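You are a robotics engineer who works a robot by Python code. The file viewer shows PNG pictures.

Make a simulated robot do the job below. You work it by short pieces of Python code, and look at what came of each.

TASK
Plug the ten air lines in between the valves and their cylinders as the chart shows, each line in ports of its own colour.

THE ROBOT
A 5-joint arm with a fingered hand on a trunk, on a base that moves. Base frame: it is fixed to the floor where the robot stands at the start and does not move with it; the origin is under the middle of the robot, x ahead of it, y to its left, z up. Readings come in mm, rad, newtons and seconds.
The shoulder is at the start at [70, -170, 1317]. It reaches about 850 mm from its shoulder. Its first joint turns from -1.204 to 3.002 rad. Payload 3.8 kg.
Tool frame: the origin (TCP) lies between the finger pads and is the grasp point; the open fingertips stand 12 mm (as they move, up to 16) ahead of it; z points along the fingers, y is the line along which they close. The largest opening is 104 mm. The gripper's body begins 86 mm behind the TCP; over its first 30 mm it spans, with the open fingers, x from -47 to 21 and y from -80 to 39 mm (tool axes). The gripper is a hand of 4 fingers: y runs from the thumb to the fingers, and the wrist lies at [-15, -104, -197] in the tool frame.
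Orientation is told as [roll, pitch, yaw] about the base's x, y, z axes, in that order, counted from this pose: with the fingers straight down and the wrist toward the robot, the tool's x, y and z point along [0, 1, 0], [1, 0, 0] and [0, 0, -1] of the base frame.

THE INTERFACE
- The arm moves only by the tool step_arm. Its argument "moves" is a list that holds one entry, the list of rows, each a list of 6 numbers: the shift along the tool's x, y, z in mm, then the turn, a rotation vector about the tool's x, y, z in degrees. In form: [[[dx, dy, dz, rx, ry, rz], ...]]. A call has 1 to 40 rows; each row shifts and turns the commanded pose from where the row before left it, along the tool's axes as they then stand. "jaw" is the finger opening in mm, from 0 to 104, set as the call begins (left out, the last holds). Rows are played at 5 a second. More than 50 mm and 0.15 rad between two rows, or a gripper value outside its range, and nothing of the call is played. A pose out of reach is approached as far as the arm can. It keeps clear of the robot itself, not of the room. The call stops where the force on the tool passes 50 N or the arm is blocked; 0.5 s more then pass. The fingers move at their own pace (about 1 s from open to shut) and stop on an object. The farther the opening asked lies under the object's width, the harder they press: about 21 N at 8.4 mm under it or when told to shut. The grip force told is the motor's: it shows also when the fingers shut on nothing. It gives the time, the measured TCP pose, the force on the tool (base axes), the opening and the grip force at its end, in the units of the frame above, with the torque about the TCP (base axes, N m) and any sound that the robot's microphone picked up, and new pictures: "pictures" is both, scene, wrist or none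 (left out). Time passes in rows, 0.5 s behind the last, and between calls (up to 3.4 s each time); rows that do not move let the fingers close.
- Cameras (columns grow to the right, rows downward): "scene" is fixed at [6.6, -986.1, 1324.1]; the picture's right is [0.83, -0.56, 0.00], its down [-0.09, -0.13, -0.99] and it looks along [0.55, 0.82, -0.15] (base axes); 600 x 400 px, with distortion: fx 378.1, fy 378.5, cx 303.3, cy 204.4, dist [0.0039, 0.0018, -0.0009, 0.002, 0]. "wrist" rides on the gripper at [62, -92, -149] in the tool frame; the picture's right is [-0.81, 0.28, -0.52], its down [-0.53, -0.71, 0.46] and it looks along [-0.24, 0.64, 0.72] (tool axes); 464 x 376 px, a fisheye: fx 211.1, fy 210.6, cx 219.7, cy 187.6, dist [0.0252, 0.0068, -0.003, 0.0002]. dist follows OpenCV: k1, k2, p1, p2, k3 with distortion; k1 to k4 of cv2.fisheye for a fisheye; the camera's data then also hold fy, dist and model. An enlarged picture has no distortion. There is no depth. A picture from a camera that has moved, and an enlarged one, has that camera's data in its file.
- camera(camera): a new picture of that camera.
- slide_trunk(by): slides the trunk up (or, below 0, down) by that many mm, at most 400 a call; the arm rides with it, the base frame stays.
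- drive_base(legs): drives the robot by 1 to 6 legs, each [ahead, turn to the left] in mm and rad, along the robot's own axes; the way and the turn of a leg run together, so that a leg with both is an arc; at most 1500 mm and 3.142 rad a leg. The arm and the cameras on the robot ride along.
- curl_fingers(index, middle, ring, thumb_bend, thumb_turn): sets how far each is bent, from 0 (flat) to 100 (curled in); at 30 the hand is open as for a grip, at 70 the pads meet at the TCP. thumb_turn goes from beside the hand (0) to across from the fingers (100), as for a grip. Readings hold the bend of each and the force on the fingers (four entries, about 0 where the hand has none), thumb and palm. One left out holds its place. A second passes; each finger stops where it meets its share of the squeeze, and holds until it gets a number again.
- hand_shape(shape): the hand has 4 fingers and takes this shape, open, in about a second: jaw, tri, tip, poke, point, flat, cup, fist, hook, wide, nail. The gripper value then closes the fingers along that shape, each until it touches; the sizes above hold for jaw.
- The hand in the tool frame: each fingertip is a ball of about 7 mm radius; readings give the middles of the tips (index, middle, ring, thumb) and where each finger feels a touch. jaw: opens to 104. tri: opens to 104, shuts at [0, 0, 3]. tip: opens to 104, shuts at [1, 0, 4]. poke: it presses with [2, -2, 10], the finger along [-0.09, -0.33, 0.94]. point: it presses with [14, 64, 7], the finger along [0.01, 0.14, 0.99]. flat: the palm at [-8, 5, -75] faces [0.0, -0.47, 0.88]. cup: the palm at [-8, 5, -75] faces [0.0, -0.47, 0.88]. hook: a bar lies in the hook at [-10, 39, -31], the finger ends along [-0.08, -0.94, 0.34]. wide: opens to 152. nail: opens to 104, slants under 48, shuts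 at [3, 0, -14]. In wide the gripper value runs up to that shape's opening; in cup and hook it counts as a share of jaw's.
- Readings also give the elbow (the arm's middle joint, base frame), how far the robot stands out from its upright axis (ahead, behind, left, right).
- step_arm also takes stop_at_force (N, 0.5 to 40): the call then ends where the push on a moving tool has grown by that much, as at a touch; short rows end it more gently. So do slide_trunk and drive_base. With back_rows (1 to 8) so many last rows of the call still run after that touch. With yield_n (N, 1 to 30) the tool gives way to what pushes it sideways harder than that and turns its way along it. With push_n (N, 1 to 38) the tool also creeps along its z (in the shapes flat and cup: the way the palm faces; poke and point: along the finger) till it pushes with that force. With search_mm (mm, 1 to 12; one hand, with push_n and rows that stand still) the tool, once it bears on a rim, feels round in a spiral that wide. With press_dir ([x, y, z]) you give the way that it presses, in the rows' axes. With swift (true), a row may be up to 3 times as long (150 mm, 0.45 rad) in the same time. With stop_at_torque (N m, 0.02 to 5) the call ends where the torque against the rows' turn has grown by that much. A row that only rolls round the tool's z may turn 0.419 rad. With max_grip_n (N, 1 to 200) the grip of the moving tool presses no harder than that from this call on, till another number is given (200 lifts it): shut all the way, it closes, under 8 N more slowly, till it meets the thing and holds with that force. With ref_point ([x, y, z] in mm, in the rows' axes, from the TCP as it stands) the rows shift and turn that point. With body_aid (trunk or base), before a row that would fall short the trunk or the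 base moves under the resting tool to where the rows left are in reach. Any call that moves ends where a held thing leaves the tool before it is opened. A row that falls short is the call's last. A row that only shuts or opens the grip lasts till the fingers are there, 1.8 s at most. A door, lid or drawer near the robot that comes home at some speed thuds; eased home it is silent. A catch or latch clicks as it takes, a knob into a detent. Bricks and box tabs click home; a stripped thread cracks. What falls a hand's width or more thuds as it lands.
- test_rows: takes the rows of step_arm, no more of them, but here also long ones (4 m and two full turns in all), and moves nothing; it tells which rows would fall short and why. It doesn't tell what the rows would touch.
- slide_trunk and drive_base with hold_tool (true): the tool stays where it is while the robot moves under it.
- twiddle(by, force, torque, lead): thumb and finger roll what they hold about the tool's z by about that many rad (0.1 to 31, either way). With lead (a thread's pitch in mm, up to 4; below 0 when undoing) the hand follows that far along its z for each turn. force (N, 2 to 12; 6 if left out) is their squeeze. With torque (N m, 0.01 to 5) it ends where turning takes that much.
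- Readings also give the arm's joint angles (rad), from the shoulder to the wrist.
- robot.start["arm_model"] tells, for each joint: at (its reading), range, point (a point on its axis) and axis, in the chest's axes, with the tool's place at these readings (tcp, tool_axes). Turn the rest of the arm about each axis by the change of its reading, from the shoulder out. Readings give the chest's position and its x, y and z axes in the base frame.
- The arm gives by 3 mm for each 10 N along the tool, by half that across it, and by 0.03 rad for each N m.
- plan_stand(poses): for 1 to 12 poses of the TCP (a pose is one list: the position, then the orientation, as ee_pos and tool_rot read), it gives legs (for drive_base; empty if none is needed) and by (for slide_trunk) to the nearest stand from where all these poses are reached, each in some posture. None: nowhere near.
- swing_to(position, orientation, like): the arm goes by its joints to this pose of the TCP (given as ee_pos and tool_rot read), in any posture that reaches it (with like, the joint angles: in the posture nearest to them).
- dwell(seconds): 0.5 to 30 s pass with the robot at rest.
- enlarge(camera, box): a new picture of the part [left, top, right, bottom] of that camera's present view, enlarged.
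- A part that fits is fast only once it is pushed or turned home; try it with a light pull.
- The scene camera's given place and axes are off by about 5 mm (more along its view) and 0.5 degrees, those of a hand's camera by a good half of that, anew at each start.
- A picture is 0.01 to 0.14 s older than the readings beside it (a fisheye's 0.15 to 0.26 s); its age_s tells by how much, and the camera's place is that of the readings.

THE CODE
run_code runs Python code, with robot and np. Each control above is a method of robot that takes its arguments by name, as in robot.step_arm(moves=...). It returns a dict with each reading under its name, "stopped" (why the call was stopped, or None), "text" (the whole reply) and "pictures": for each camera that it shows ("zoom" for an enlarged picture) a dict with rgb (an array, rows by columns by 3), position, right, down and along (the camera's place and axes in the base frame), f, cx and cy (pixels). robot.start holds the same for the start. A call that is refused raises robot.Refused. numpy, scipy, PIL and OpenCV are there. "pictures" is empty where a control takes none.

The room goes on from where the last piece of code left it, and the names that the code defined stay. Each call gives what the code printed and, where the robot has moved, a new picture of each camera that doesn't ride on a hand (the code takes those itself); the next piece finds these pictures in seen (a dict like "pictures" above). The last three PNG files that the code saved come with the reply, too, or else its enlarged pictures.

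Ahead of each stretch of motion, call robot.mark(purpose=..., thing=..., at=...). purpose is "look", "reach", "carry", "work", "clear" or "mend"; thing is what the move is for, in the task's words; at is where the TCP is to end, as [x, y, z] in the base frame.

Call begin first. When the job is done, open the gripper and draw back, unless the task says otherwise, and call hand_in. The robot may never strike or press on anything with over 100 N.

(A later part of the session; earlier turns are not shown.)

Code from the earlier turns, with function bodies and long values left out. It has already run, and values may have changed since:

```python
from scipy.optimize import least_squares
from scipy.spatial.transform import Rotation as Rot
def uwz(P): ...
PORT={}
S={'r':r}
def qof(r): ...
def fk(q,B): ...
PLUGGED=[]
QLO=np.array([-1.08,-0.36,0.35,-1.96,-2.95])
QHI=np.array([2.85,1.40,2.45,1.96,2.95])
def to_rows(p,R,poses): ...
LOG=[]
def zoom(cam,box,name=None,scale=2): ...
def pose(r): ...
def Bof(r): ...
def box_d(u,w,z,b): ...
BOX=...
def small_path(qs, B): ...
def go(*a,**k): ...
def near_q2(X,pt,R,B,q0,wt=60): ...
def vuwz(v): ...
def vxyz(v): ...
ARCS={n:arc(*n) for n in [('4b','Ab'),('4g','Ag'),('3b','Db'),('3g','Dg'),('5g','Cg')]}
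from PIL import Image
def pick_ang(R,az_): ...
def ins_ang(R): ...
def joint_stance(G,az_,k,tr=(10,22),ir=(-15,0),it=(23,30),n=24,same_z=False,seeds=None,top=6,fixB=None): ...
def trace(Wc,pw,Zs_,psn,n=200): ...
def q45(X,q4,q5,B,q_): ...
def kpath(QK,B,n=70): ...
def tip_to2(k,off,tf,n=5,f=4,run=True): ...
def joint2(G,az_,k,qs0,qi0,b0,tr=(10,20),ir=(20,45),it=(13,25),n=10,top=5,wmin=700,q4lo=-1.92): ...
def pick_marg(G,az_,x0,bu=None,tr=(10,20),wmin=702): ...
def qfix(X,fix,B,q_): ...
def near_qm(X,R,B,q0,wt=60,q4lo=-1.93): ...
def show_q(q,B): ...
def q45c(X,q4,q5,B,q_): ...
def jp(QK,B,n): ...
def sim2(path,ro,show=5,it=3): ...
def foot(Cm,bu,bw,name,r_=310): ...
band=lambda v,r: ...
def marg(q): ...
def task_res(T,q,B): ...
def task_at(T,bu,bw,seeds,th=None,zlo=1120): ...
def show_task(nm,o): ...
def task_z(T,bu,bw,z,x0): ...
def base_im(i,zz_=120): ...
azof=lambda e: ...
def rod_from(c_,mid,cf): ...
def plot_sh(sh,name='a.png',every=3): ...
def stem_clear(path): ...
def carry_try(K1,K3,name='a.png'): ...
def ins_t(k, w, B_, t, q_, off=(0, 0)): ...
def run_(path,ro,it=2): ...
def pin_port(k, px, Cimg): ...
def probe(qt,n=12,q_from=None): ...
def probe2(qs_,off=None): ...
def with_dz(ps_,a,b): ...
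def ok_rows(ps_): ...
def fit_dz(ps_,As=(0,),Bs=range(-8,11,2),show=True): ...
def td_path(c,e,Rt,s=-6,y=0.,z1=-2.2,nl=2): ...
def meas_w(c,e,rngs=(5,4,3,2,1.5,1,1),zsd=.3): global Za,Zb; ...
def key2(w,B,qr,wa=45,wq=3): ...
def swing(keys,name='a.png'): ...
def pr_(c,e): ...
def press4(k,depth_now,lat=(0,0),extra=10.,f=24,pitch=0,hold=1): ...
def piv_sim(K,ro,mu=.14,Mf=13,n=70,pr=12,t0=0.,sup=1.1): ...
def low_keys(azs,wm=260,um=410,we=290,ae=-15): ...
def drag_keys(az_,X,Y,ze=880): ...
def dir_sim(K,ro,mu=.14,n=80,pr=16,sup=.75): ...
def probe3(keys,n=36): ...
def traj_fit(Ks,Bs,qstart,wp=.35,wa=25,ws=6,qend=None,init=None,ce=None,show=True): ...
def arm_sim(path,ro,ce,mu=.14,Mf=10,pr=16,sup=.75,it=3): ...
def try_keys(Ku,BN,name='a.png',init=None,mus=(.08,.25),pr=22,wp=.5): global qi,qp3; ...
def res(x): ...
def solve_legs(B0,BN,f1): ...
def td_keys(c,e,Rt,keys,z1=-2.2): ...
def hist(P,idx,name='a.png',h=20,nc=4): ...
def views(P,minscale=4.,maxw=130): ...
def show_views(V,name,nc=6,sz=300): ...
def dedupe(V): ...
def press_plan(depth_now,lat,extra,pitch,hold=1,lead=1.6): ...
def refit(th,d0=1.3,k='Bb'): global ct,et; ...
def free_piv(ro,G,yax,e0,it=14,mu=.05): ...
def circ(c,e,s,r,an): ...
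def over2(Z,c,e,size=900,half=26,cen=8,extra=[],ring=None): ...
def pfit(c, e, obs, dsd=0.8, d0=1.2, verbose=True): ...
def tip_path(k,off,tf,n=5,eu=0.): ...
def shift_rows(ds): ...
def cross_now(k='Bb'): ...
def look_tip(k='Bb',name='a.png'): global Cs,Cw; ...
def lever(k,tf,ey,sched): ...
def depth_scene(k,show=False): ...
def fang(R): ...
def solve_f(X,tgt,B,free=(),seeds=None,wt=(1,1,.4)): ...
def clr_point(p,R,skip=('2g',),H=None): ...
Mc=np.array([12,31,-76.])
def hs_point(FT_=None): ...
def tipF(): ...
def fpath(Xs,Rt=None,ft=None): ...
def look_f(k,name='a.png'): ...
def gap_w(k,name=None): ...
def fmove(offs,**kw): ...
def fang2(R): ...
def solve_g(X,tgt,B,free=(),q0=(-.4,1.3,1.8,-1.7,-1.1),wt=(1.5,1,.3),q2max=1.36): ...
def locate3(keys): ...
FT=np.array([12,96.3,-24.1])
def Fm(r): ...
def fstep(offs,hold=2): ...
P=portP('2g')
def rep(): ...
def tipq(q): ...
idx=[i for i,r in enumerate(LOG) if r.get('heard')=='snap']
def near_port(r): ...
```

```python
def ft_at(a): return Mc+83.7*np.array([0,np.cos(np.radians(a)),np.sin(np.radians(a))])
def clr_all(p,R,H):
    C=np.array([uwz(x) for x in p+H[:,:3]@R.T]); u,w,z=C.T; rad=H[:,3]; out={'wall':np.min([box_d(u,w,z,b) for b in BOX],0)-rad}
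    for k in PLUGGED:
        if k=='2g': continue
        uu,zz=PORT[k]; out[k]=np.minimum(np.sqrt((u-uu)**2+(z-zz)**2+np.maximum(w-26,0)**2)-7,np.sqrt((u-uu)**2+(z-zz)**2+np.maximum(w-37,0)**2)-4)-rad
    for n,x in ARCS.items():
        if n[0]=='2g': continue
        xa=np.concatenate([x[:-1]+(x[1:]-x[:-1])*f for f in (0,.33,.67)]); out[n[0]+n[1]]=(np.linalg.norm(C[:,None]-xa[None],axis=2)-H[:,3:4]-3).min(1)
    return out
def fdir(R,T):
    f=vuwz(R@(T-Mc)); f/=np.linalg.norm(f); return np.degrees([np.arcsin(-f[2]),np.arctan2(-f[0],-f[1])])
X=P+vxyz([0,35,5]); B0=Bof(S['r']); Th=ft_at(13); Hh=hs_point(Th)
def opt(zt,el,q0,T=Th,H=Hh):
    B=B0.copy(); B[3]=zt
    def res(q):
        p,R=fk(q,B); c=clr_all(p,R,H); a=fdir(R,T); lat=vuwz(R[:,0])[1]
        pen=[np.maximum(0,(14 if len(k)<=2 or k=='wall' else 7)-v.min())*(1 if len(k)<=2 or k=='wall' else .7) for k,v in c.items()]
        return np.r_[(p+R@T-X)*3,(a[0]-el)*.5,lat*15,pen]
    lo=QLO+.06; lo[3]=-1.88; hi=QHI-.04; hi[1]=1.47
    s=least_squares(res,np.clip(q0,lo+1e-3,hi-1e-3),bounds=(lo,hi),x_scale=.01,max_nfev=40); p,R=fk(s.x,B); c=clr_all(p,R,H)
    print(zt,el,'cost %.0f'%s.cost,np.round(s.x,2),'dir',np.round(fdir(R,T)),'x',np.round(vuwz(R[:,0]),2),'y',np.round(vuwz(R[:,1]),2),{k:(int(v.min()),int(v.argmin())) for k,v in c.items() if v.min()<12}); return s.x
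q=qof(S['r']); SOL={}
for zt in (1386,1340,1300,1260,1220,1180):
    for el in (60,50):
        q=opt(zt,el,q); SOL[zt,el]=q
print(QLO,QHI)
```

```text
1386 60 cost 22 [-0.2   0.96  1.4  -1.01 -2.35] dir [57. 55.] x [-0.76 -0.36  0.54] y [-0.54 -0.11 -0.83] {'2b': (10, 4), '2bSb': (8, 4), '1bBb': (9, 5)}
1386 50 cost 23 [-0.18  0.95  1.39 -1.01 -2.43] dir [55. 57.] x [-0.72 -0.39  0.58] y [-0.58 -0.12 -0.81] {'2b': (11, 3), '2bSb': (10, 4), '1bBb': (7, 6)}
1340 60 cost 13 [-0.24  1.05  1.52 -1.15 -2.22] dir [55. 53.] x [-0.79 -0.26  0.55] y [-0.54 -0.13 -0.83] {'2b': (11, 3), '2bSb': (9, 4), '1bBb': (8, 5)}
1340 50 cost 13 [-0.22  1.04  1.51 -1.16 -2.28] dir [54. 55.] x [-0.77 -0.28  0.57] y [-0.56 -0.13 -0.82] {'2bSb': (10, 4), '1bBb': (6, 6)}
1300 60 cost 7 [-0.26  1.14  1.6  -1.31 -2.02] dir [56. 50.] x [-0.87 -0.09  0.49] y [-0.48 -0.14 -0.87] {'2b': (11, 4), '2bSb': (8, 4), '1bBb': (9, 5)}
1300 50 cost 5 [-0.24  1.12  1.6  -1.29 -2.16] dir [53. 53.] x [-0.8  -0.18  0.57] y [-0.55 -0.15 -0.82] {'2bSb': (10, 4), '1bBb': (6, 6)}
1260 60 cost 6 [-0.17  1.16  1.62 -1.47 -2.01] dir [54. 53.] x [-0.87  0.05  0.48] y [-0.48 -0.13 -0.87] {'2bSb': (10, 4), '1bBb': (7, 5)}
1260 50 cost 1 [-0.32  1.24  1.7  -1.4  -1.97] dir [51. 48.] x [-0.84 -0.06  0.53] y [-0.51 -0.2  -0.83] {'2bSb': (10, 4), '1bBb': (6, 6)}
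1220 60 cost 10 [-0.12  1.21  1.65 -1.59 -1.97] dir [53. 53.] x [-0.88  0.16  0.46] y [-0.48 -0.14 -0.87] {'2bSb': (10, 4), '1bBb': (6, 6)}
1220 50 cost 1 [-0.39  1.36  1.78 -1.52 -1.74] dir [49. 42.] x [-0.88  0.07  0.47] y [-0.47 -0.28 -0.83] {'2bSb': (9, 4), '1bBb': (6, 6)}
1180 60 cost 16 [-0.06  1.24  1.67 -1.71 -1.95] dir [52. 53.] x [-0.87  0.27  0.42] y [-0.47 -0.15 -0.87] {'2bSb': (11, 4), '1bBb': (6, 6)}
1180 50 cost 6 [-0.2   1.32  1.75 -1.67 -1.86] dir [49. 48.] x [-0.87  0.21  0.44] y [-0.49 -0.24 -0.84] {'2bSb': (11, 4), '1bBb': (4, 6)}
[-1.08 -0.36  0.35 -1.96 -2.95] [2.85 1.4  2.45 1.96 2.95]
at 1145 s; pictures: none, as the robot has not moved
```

```python
def opt2(zt,q0,T,lat0=-.08,wl=80,X_=None,show=True):
    B=B0.copy(); B[3]=zt; H=hs_point(T); X_=X if X_ is None else X_
    def res(q):
        p,R=fk(q,B); c=clr_all(p,R,H); lat=vuwz(R[:,0])[1]
        pen=[np.maximum(0,(12 if len(k)<=2 or k=='wall' else 6)-v.min())*(1 if len(k)<=2 or k=='wall' else .7) for k,v in c.items()]
        return np.r_[(p+R@T-X_)*3,(lat-lat0)*wl,pen,(q-q0)*3]
    lo=QLO+.06; lo[3]=-1.88; hi=QHI-.04
    s=least_squares(res,np.clip(q0,lo+1e-3,hi-1e-3),bounds=(lo,hi),x_scale=.01,max_nfev=40); p,R=fk(s.x,B); c=clr_all(p,R,H)
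    if show: print(zt,'cost %.0f'%s.cost,np.round(s.x,2),'dir',np.round(fdir(R,T)),'x',np.round(vuwz(R[:,0]),2),'y',np.round(vuwz(R[:,1]),2),{k:(int(v.min()),int(v.argmin())) for k,v in c.items() if v.min()<12})
    return s.x
q=qof(S['r'])
p,R=pose(S['r']); c=clr_all(p,R,hs_point(np.array(S['r']['fingertips'][0]))); print('now',{k:(int(v.min()),int(v.argmin())) for k,v in c.items() if v.min()<12})
for zt in (1386,1350,1320):
    for a in (13,10):
        for lat0 in (0,-.12,-.2):
            opt2(zt,q,ft_at(a),lat0,X_=P+vxyz([3,35,4]))
```

```text
now {'wall': (3, 8), '2b': (5, 4), '2bSb': (0, 4)}
1386 cost 32 [-0.17  0.99  1.37 -1.1  -1.93] dir [68. 49.] x [-0.95 -0.04  0.3 ] y [-0.3  -0.03 -0.95] {'wall': (8, 13), '2b': (5, 4), '2bSb': (4, 4)}
1386 cost 10 [-0.13  0.96  1.35 -1.09 -2.12] dir [64. 57.] x [-0.9  -0.14  0.41] y [-0.41 -0.02 -0.91] {'wall': (10, 13), '2b': (8, 4), '2bSb': (8, 4), '1bBb': (11, 5)}
1386 cost 7 [-0.2   0.99  1.39 -1.03 -2.11] dir [63. 52.] x [-0.89 -0.2   0.41] y [-0.41 -0.06 -0.91] {'wall': (11, 8), '2b': (8, 4), '2bSb': (7, 4)}
1386 cost 55 [-0.19  1.01  1.38 -1.06 -1.9 ] dir [70. 52.] x [-0.96 -0.05  0.29] y [-0.29 -0.04 -0.96] {'wall': (6, 13), '2b': (4, 4), '2bSb': (4, 4)}
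1386 cost 20 [-0.16  0.98  1.36 -1.05 -2.08] dir [66. 59.] x [-0.91 -0.16  0.39] y [-0.39 -0.04 -0.92] {'wall': (9, 13), '2b': (7, 4), '2bSb': (7, 4)}
1386 cost 8 [-0.17  0.98  1.37 -1.03 -2.14] dir [64. 59.] x [-0.89 -0.2   0.42] y [-0.42 -0.05 -0.91] {'wall': (10, 8), '2b': (8, 4), '2bSb': (8, 4), '1bBb': (10, 5)}
1350 cost 9 [-0.18  1.04  1.46 -1.21 -1.94] dir [64. 51.] x [-0.93 -0.02  0.36] y [-0.36 -0.06 -0.93] {'wall': (10, 13), '2b': (8, 4), '2bSb': (6, 4)}
1350 cost 2 [-0.19  1.04  1.47 -1.18 -2.06] dir [61. 53.] x [-0.89 -0.12  0.43] y [-0.43 -0.07 -0.9 ] {'wall': (11, 8), '2b': (10, 4), '2bSb': (8, 4), '1bBb': (10, 5)}
1350 cost 1 [-0.25  1.06  1.51 -1.13 -2.08] dir [60. 50.] x [-0.86 -0.2   0.46] y [-0.45 -0.11 -0.89] {'wall': (11, 8), '2b': (11, 4), '2bSb': (9, 4), '1bBb': (9, 5)}
1350 cost 20 [-0.23  1.07  1.48 -1.18 -1.88] dir [66. 51.] x [-0.94 -0.03  0.33] y [-0.33 -0.08 -0.94] {'wall': (9, 13), '2b': (6, 4), '2bSb': (5, 4)}
1350 cost 4 [-0.18  1.03  1.45 -1.16 -2.09] dir [62. 59.] x [-0.89 -0.13  0.44] y [-0.43 -0.07 -0.9 ] {'wall': (11, 13), '2b': (9, 4), '1b': (11, 5), '2bSb': (9, 4), '1bBb': (9, 5)}
1350 cost 2 [-0.24  1.06  1.49 -1.11 -2.09] dir [61. 55.] x [-0.86 -0.2   0.46] y [-0.45 -0.11 -0.89] {'wall': (11, 8), '2b': (10, 4), '2bSb': (9, 4), '1bBb': (9, 5)}
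1320 cost 1 [-0.16  1.07  1.51 -1.31 -2.  ] dir [60. 54.] x [-0.91 -0.    0.42] y [-0.42 -0.07 -0.91] {'wall': (11, 13), '2b': (10, 4), '2bSb': (9, 4), '1bBb': (9, 5)}
1320 cost 1 [-0.26  1.12  1.57 -1.23 -2.  ] dir [58. 49.] x [-0.88 -0.12  0.46] y [-0.45 -0.13 -0.89] {'2b': (11, 4), '2bSb': (9, 4), '1bBb': (9, 5)}
1320 cost 1 [-0.34  1.16  1.61 -1.18 -1.99] dir [57. 46.] x [-0.85 -0.2   0.49] y [-0.46 -0.17 -0.87] {'2bSb': (9, 4), '1bBb': (9, 5)}
1320 cost 5 [-0.21  1.11  1.53 -1.27 -1.92] dir [62. 53.] x [-0.92 -0.01  0.39] y [-0.38 -0.11 -0.92] {'wall': (11, 13), '2b': (9, 4), '2bSb': (8, 4), '1bBb': (11, 5)}
1320 cost 1 [-0.23  1.1   1.54 -1.23 -2.05] dir [59. 56.] x [-0.87 -0.12  0.47] y [-0.46 -0.12 -0.88] {'wall': (11, 8), '2b': (11, 4), '1b': (11, 5), '2bSb': (10, 4), '1bBb': (8, 5)}
1320 cost 1 [-0.33  1.15  1.59 -1.17 -2.  ] dir [58. 50.] x [-0.85 -0.2   0.49] y [-0.46 -0.17 -0.87] {'2b': (11, 4), '2bSb': (9, 4), '1bBb': (8, 5)}
at 1145 s; pictures: none, as the robot has not moved
```

```python
def brace_path(a1,dX,R1,n):
    r=S['r']; B=Bof(r); q=qof(r); p,R=fk(q,B); T0=np.array(r['fingertips'][0]); a0=np.degrees(np.arctan2(T0[2]-Mc[2],T0[1]-Mc[1])); X0=p+R@T0
    rv=np.zeros(3) if R1 is None else Rot.from_matrix(R1@R.T).as_rotvec(); qs=[]
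    for i in range(1,n+1):
        s=i/n; T=T0+ft_at(a0+(a1-a0)*s)-ft_at(a0); q=near_q2(X0+vxyz(dX)*s,T,Rot.from_rotvec(rv*s).as_matrix()@R,B,q); qs.append(q)
    ps=small_path(qs,B); c=clr_all(*ps[-1],hs_point(T)); print('a0 %.1f'%a0,np.round(qs[-1],2),'x',np.round(vuwz(ps[-1][1][:,0]),2),'tcp move',np.round(vuwz(ps[-1][0]-pose(r)[0]),1),{k:(int(v.min()),int(v.argmin())) for k,v in c.items() if v.min()<12})
    return ps
qf=opt2(1386,qof(S['r']),ft_at(13),-.12,X_=P+vxyz([4,34,6]))
Rf=fk(qf,B0)[1]
ps=brace_path(22,(5,0,-1.2),Rf,10)
print(robot.test_rows(moves=[to_rows(*pose(S['r']),ps)])['text'][:200])
```

```text
1386 cost 10 [-0.14  0.97  1.36 -1.08 -2.11] dir [64. 55.] x [-0.9  -0.14  0.4 ] y [-0.4  -0.03 -0.91] {'wall': (10, 13), '2b': (8, 4), '2bSb': (8, 4), '1bBb': (11, 5)}
a0 25.0 [-0.18  0.97  1.4  -1.1  -2.08] x [-0.9  -0.14  0.4 ] tcp move [ 34.7   1.4 -11.4] {'wall': (11, 8), '2b': (10, 3), '2bSb': (7, 4), '1bBb': (11, 5)}
every row is in reach
fingertips at the last pose, as now bent (base frame): [[843.0, -25.0, 923.0], [811.0, 36.0, 1018.0], [802.0, 49.0, 1014.0], [853.0, 40.0, 1032.0]]
at 1145 s; pictures: scene
```

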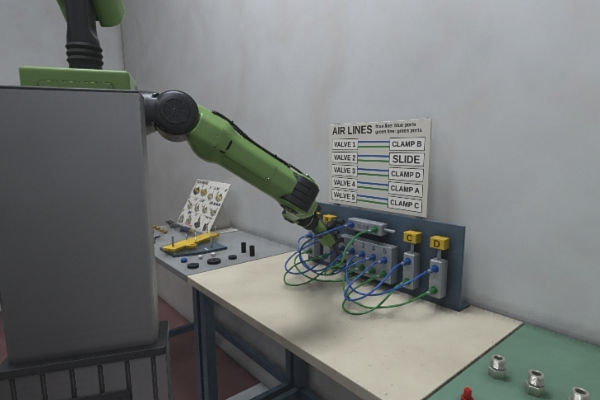

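```python
robot.mark(purpose='work',thing='green plug in valve 2',at=[float(x) for x in ps[-1][0]])
r=go(ps+[ps[-1]]*3,quiet=True,push_n=4,press_dir=[0,1,0]); print(r['stopped'],r.get('heard'),np.round(Fm(r),1),r['finger forces'],r['fingertips'][0]); rep(); print(r['text'].split('\n')[-2:]); print(np.round(qof(r),2))
look_f('2g','a.png')
```

```text
None None [-0.5  9.4  4. ] [12.9, 0.1, 0.0, 0.0, 0.0, 0.1] [14.0, 107.0, -40.5]
   ball [ 1.7 32.9  5.4] rigid [10.  17.2 13.7] touchdir [-1.1  0.8 -6. ] meanF [-1.9  8.7  4.4]
['chest position: [72.9, -118.0, 1386.7]', 'chest axes: [[0.2856, 0.9584, 0.0011], [-0.9584, 0.2856, -0.0018], [-0.002, -0.0005, 1.0]]']
[-0.18  0.97  1.4  -1.11 -2.08]
at 1148 s; pictures: scene, a.png
```

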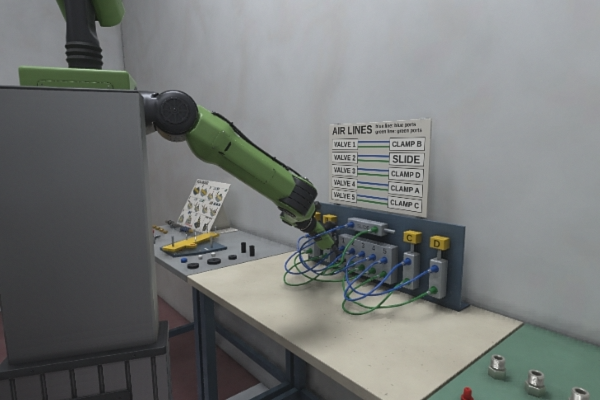

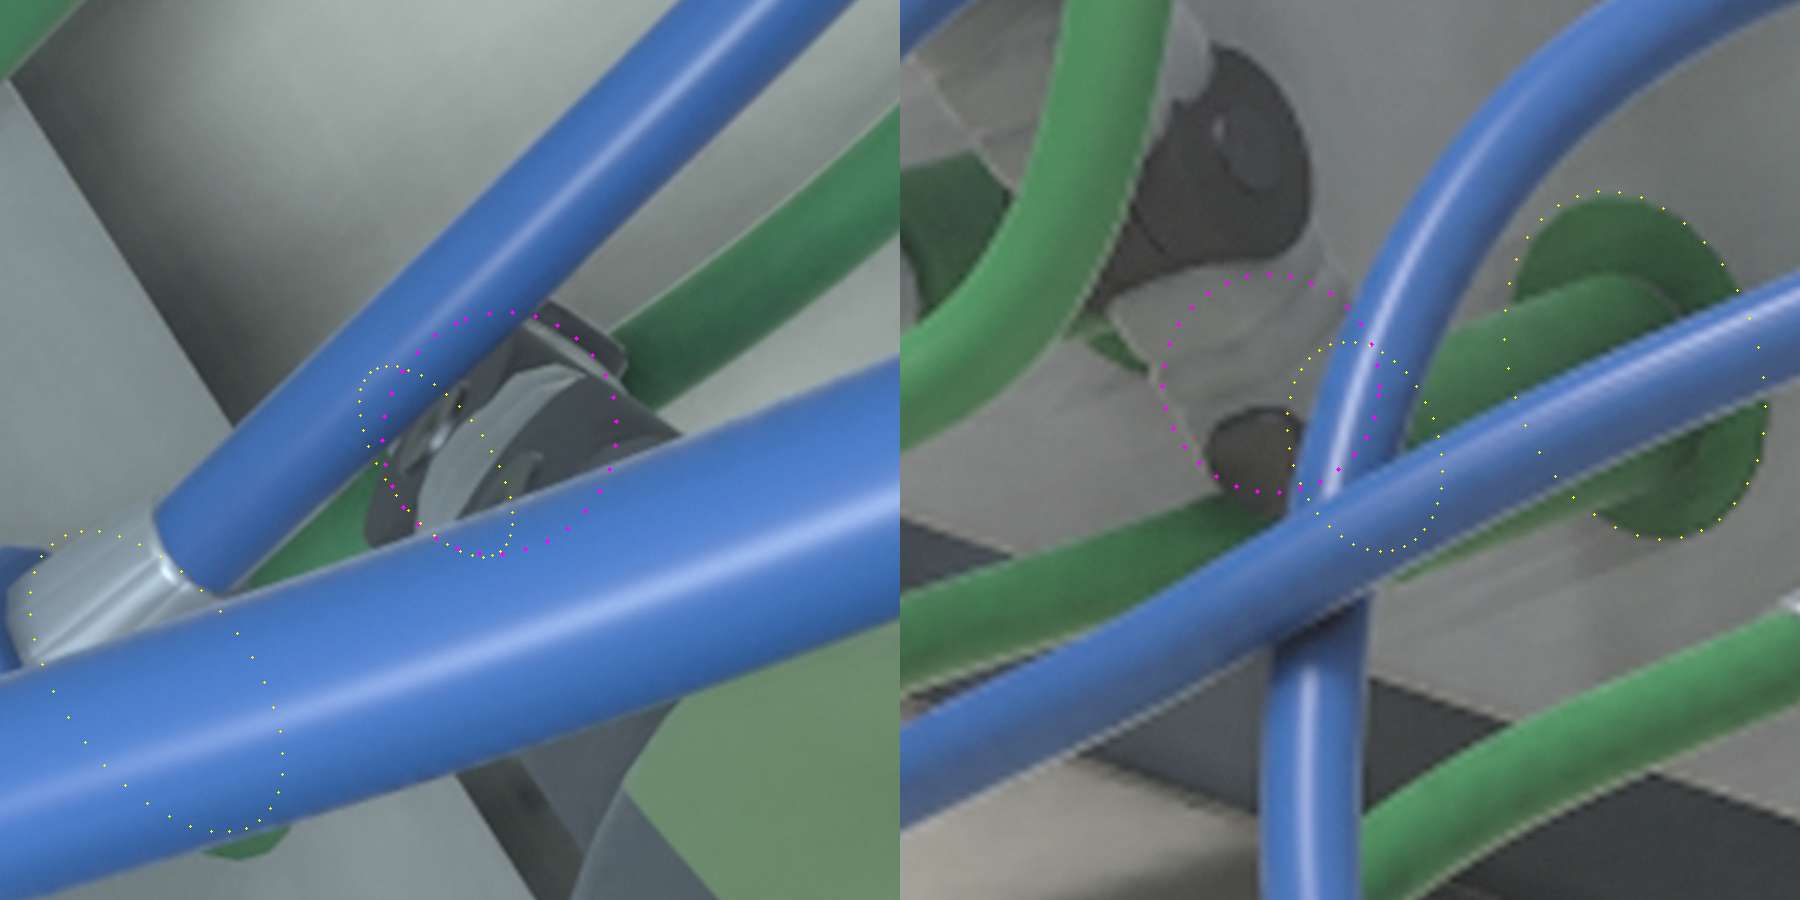

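```python
def press(dw,n=5,dX=(0,0,0),pn=4,hold=2):
    r=S['r']; T0=np.array(r['fingertips'][0]); B=Bof(r); q=qof(r); p,R=fk(q,B); X0=p+R@T0; qs=[]
    for i in range(1,n+1):
        q=near_q2(X0+vxyz(np.array(dX)+[0,-dw,0])*i/n,T0,R,B,q); qs.append(q)
    ps=small_path(qs,B); c=clr_all(*ps[-1],hs_point(T0)); print({k:(int(v.min()),int(v.argmin())) for k,v in c.items() if v.min()<12})
    r=go(ps+[ps[-1]]*hold,quiet=True,push_n=pn,press_dir=[0,1,0]); print(r['stopped'],r.get('heard'),np.round(Fm(r),1),r['finger forces'],r['fingertips'][0]); rep(); return r
r=press(6,dX=(.5,0,1.2))
look_f('2g','a.png')
```

```text
{'wall': (9, 8), '2b': (6, 4), '2bSb': (5, 4)}
None None [-2.8 11.7  6.5] [17.3, 0.0, 0.0, 0.0, 0.0, 0.0] [12.6, 107.9, -43.3]
   ball [ 2.3 32.7  4.4] rigid [10.1 13.9 13.8] touchdir [-1.6  2.  -5.7] meanF [-2.9 11.7  5.8]
at 1150 s; pictures: scene, a.png
```

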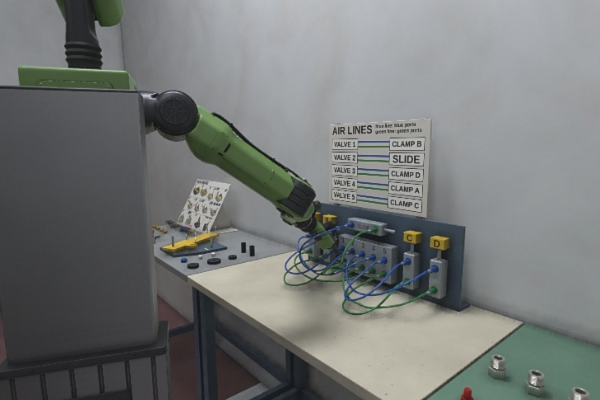

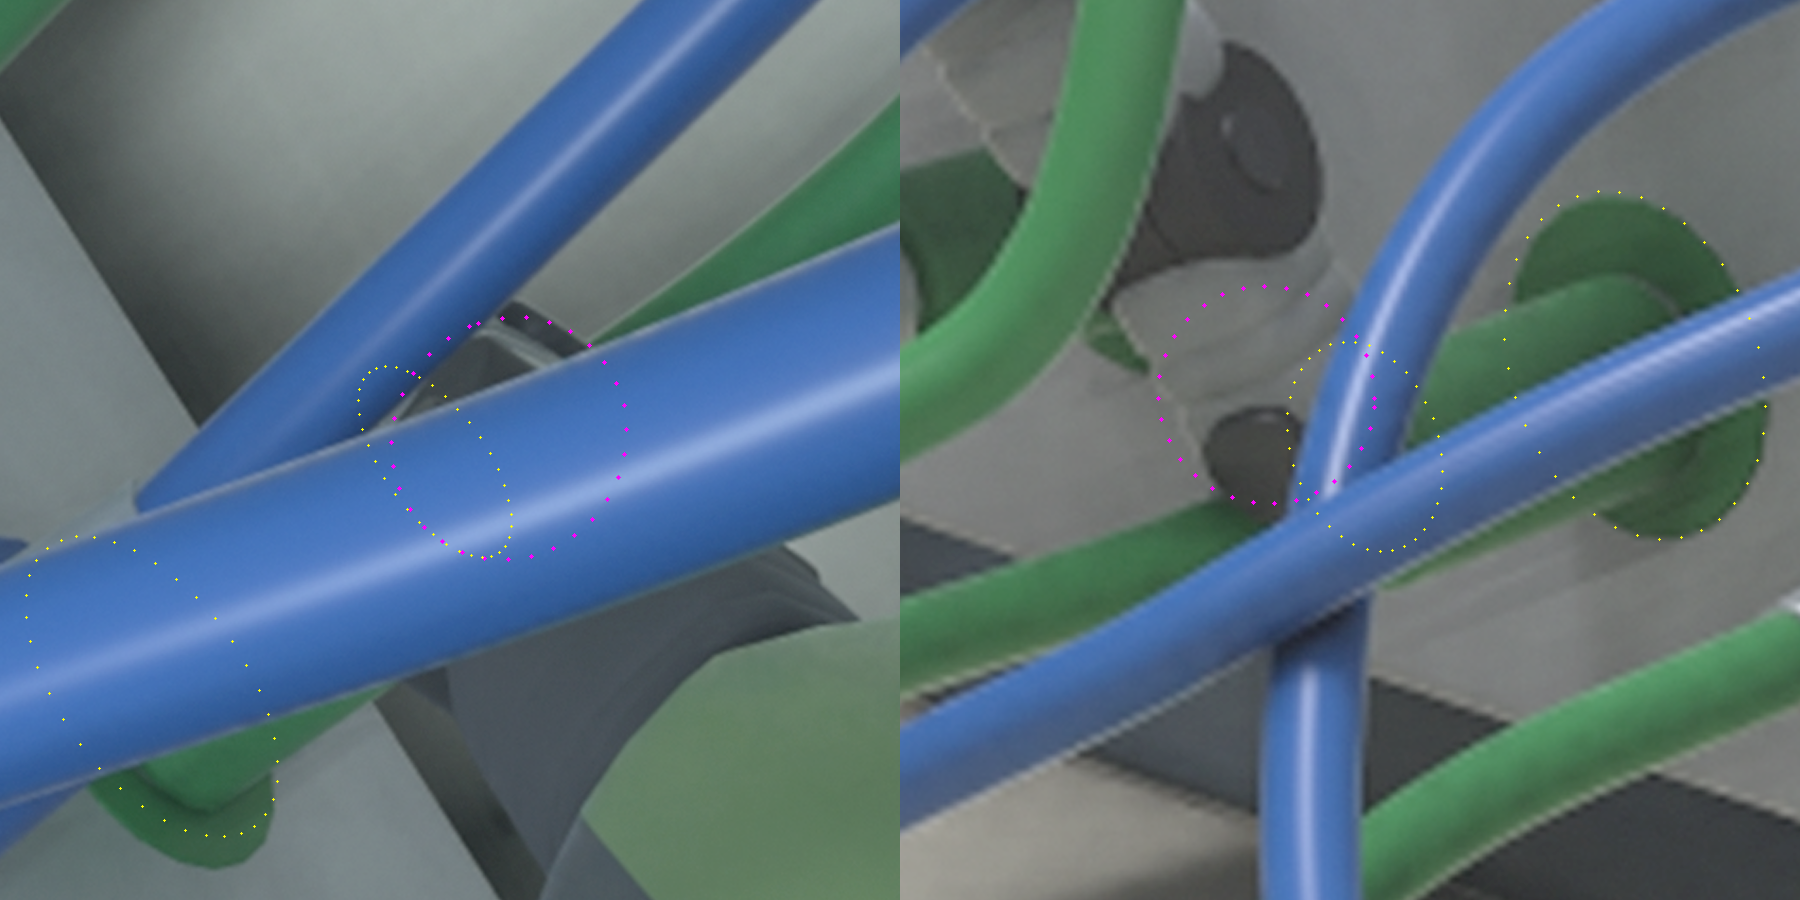

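```python
r=press(6.5,dX=(-1.2,0,2.0),pn=3)
look_f('2g','a.png')
```

```text
{'wall': (8, 8), '2b': (4, 4), '2bSb': (4, 4)}
None None [-2.1 10.2  4.5] [15.5, 0.1, 0.0, 0.0, 0.1, 0.1] [12.6, 110.4, -49.6]
   ball [ 2.2 32.6  6.3] rigid [12.   7.6 17.7] touchdir [-1.1  3.1 -7.2] meanF [-3.1 12.6  6. ]
at 1152 s; pictures: scene, a.png
```

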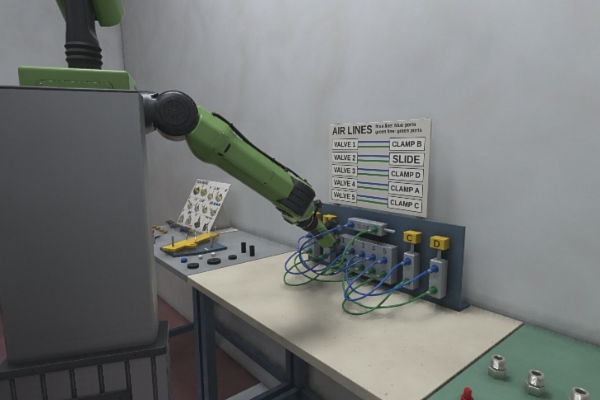

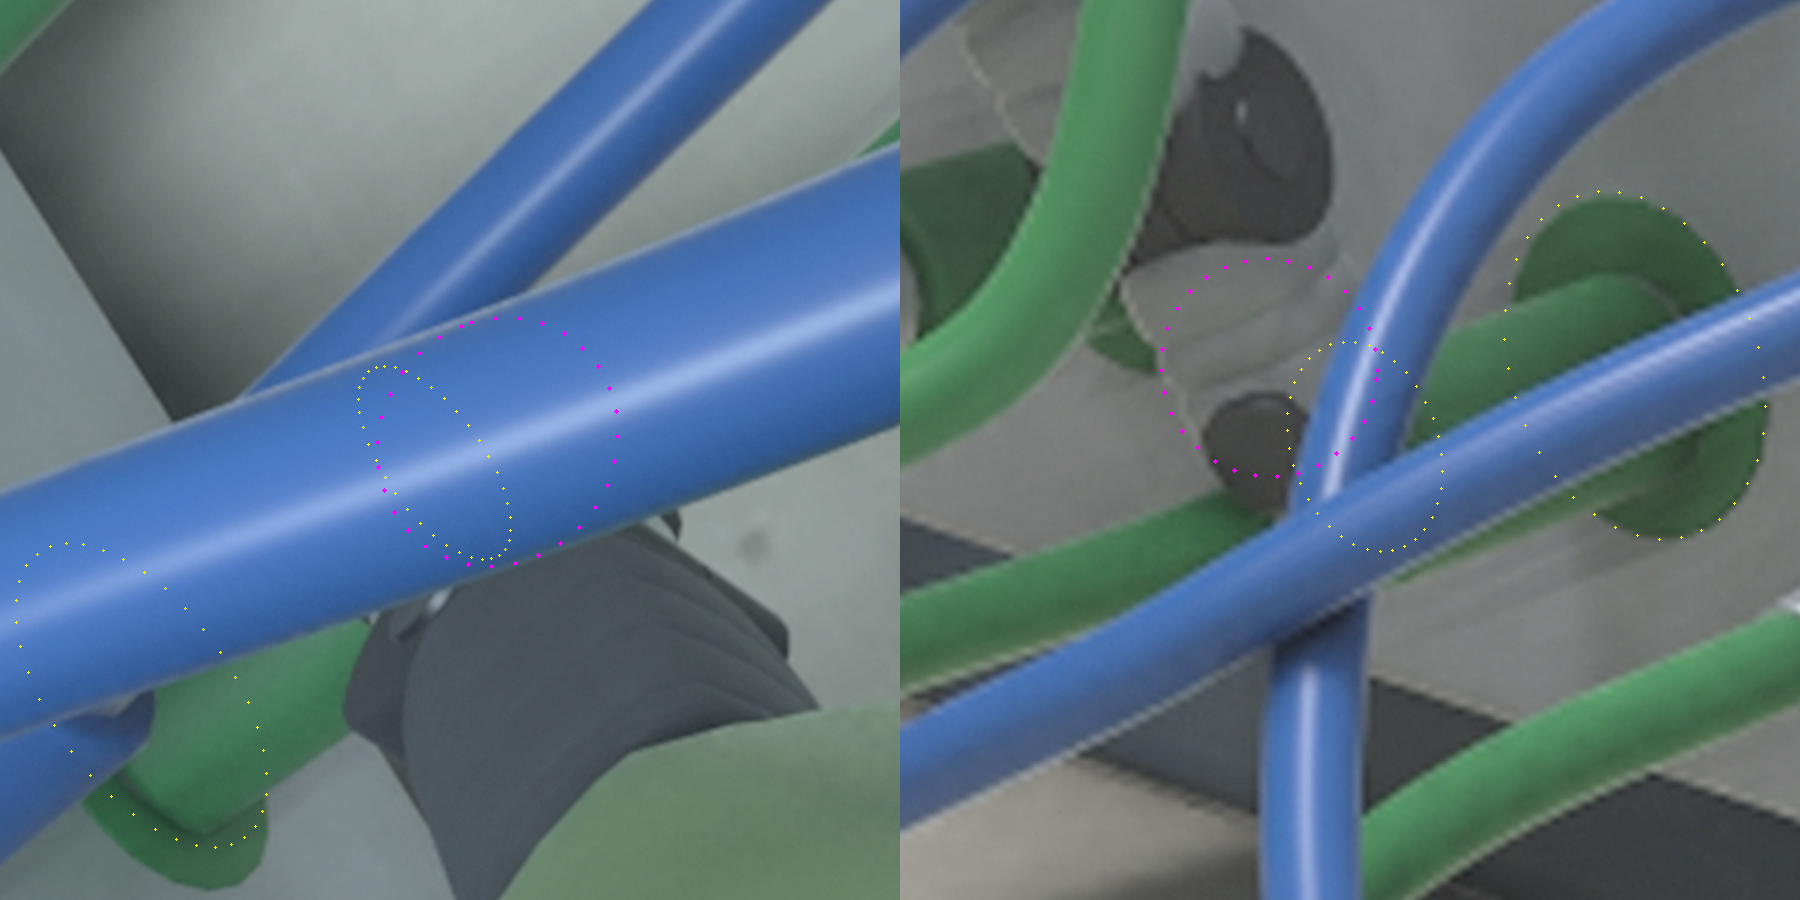

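```python
ps=brace_path(12,(0,0,0),None,6)
Xb=tipF()
for lat0 in (-.12,-.2):
    qf=opt2(1386,qof(S['r']),ft_at(11),lat0,X_=Xb)
    ps=brace_path(11,(0,0,0),fk(qf,B0)[1],6)
zoom('scene',[305,215,365,275],'b.png');
W=robot.camera(camera='wrist')['pictures']['wrist']; Image.fromarray(W['rgb']).resize((928,752)).save('c.png')
```

```text
a0 18.4 [-0.09  0.95  1.31 -1.08 -2.16] x [-0.9  -0.14  0.42] tcp move [ 2.2 -8.8  1.8] {'wall': (6, 13), '2b': (6, 4), '2bSb': (7, 4)}
1386 cost 29 [-0.15  0.98  1.36 -1.05 -2.11] dir [64. 58.] x [-0.9  -0.17  0.41] y [-0.41 -0.04 -0.91] {'wall': (8, 13), '2b': (6, 4), '2bSb': (7, 4)}
a0 18.4 [-0.14  0.97  1.34 -1.04 -2.12] x [-0.9  -0.17  0.41] tcp move [ 3.4 -6.2  3.7] {'wall': (8, 13), '2b': (6, 4), '2bSb': (6, 4)}
1386 cost 11 [-0.13  0.96  1.35 -1.05 -2.21] dir [62. 60.] x [-0.87 -0.21  0.45] y [-0.45 -0.05 -0.89] {'wall': (9, 8), '2b': (8, 4), '1b': (11, 5), '2bSb': (8, 4), '1bBb': (10, 5)}
a0 18.4 [-0.12  0.96  1.33 -1.04 -2.22] x [-0.87 -0.21  0.45] tcp move [11.  -4.7 -1.2] {'wall': (9, 8), '2b': (7, 4), '1b': (11, 5), '2bSb': (8, 4), '1bBb': (10, 5)}
at 1152 s; pictures: b.png, c.png
```

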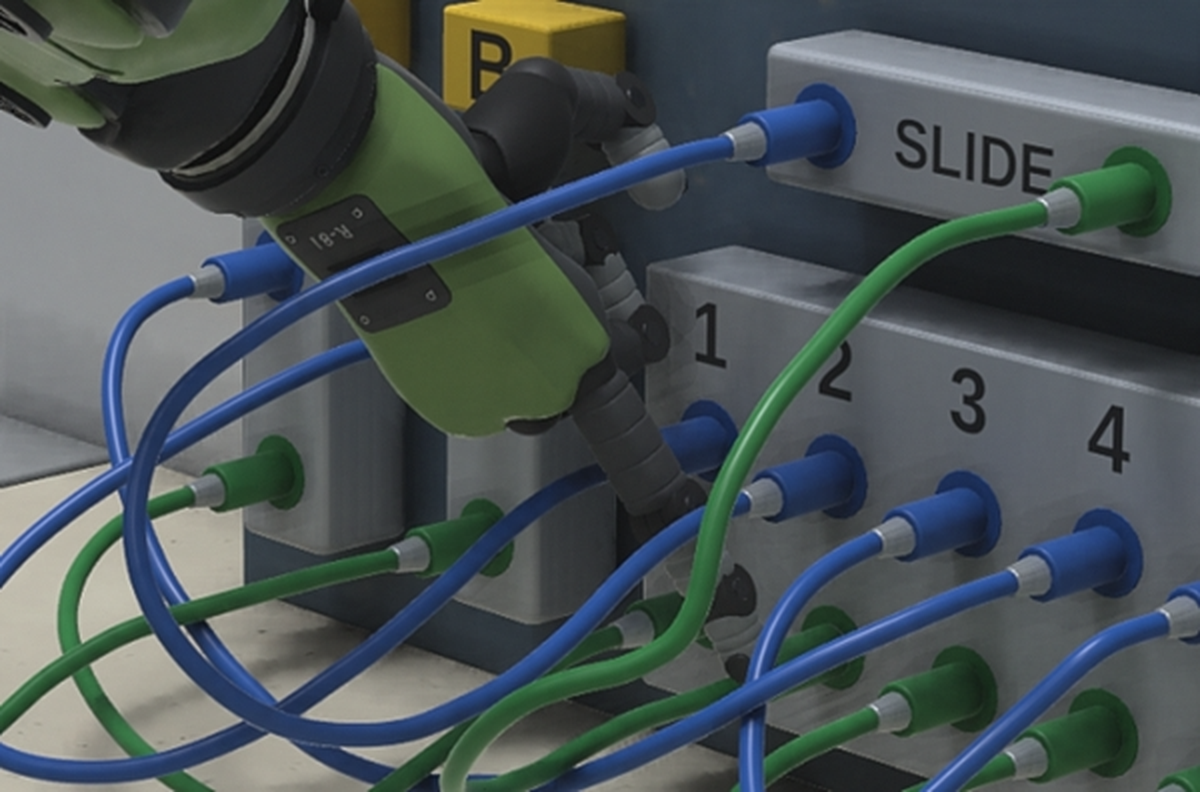

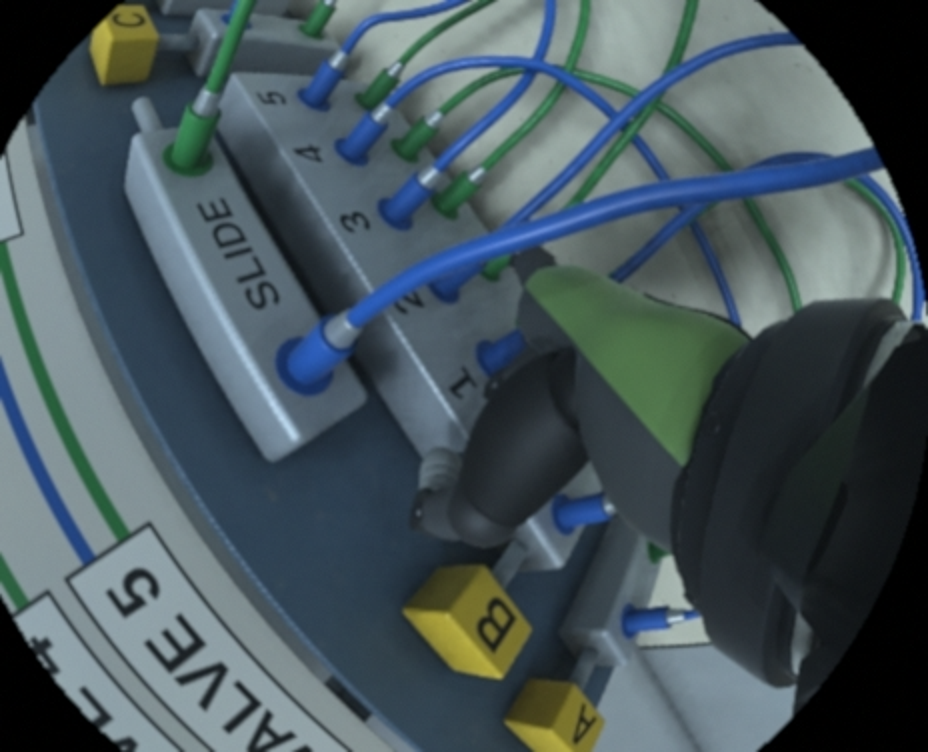

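```python
ps=brace_path(11,(-.7,0,.5),fk(qf,B0)[1],7)
r=go(ps+[ps[-1]]*2,quiet=True,push_n=3,press_dir=[0,1,0]); print(r['stopped'],r.get('heard'),np.round(Fm(r),1),r['finger forces'],r['fingertips'][0]); rep(); print(np.round(qof(r),2))
look_f('2g','a.png')
```

```text
a0 18.4 [-0.13  0.96  1.33 -1.04 -2.21] x [-0.87 -0.21  0.45] tcp move [10.3 -4.6 -0.7] {'wall': (10, 8), '2b': (7, 4), '2bSb': (7, 4), '1bBb': (11, 5)}
None None [0.6 7.9 4. ] [9.3, 0.0, 0.1, 0.1, 0.0, 0.1] [15.5, 114.3, -62.8]
   ball [-0.5 32.9  7. ] rigid [18.4 -3.2 20. ] touchdir [ 0.1  2.8 -7.4] meanF [ 0.6 10.3  2.7]
[-0.14  0.97  1.34 -1.03 -2.18]
at 1154 s; pictures: scene, a.png
```

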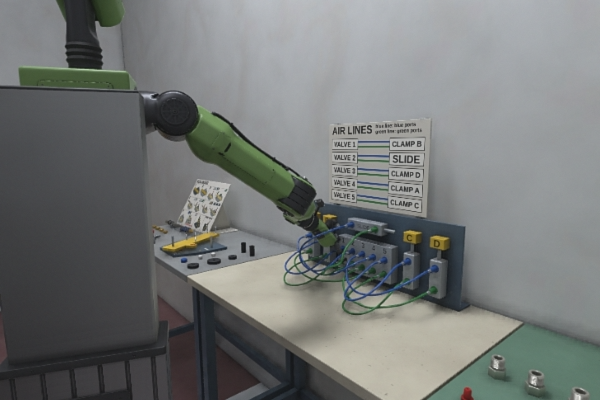

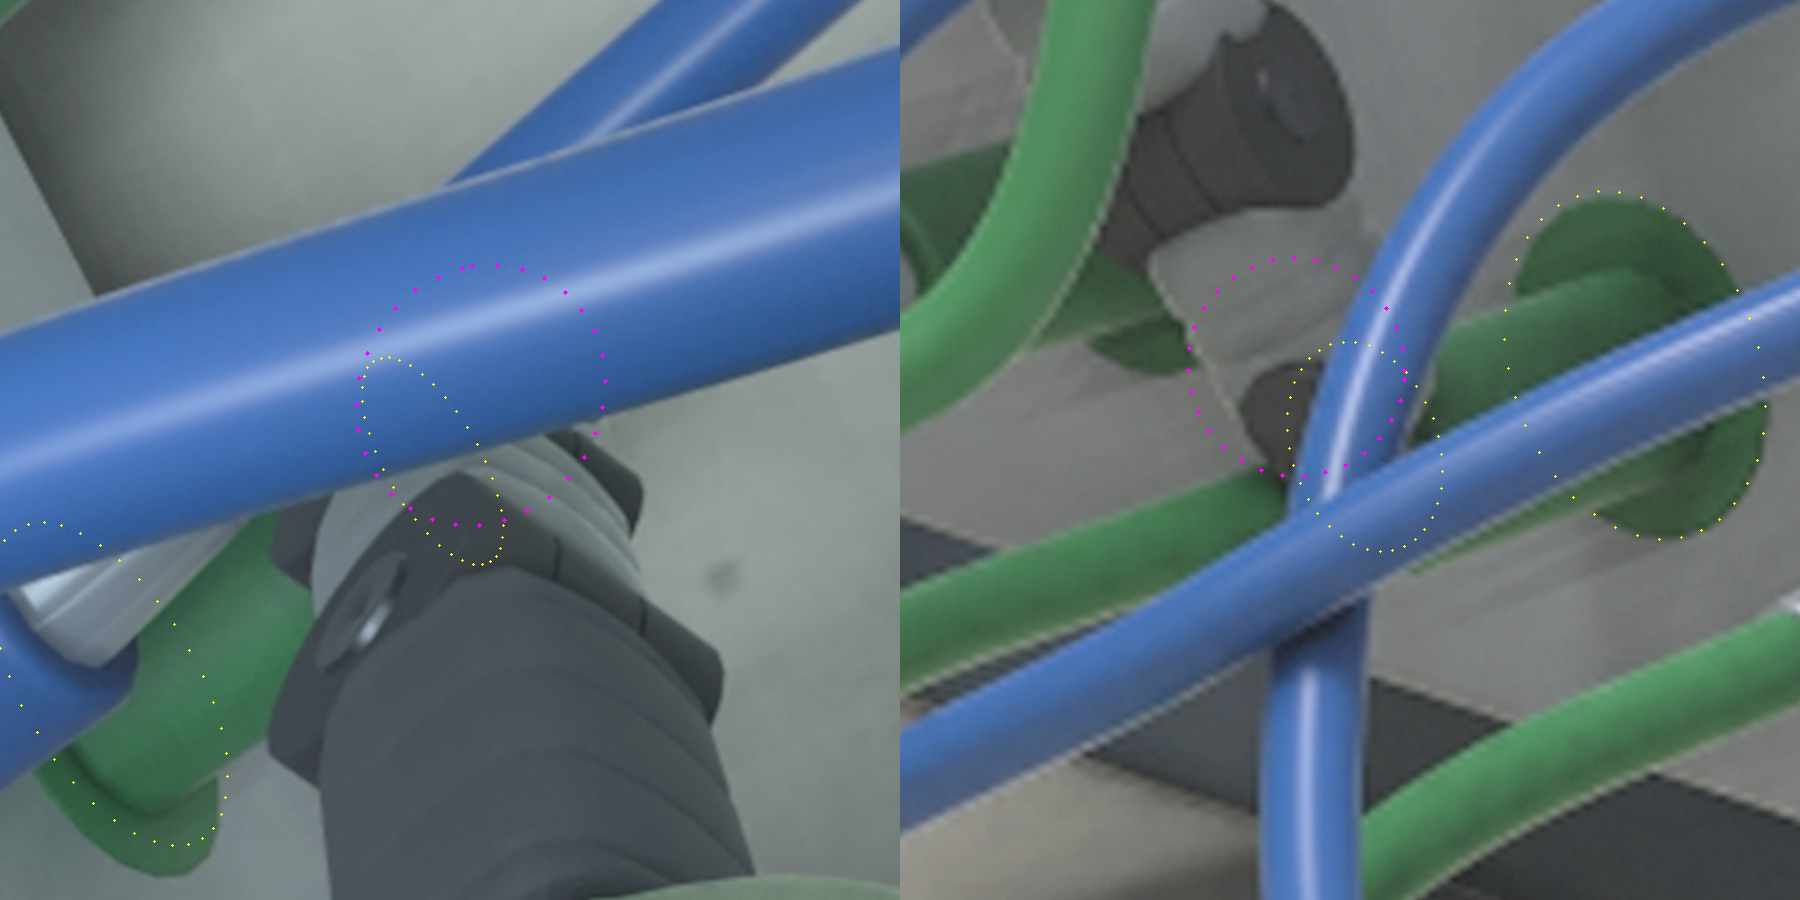

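```python
r=press(7,dX=(2.0,0,0),pn=3)
look_f('2g','a.png'); zoom('scene',[305,215,365,275],'b.png');
```

```text
{'wall': (1, 13), '2b': (5, 3), '1b': (9, 5), '2bSb': (8, 4), '1bBb': (10, 5)}
None None [-0.3 14.8  4.3] [10.4, 4.7, 0.1, 0.0, 0.0, 0.1] [13.1, 114.1, -62.9]
   ball [ 1.3 28.7  8.3] rigid [18.3 -8.1 21.8] touchdir [ 0.6 -1.8 -2.8] meanF [-1.4 14.1  2.7]
at 1156 s; pictures: scene, a.png, b.png
```

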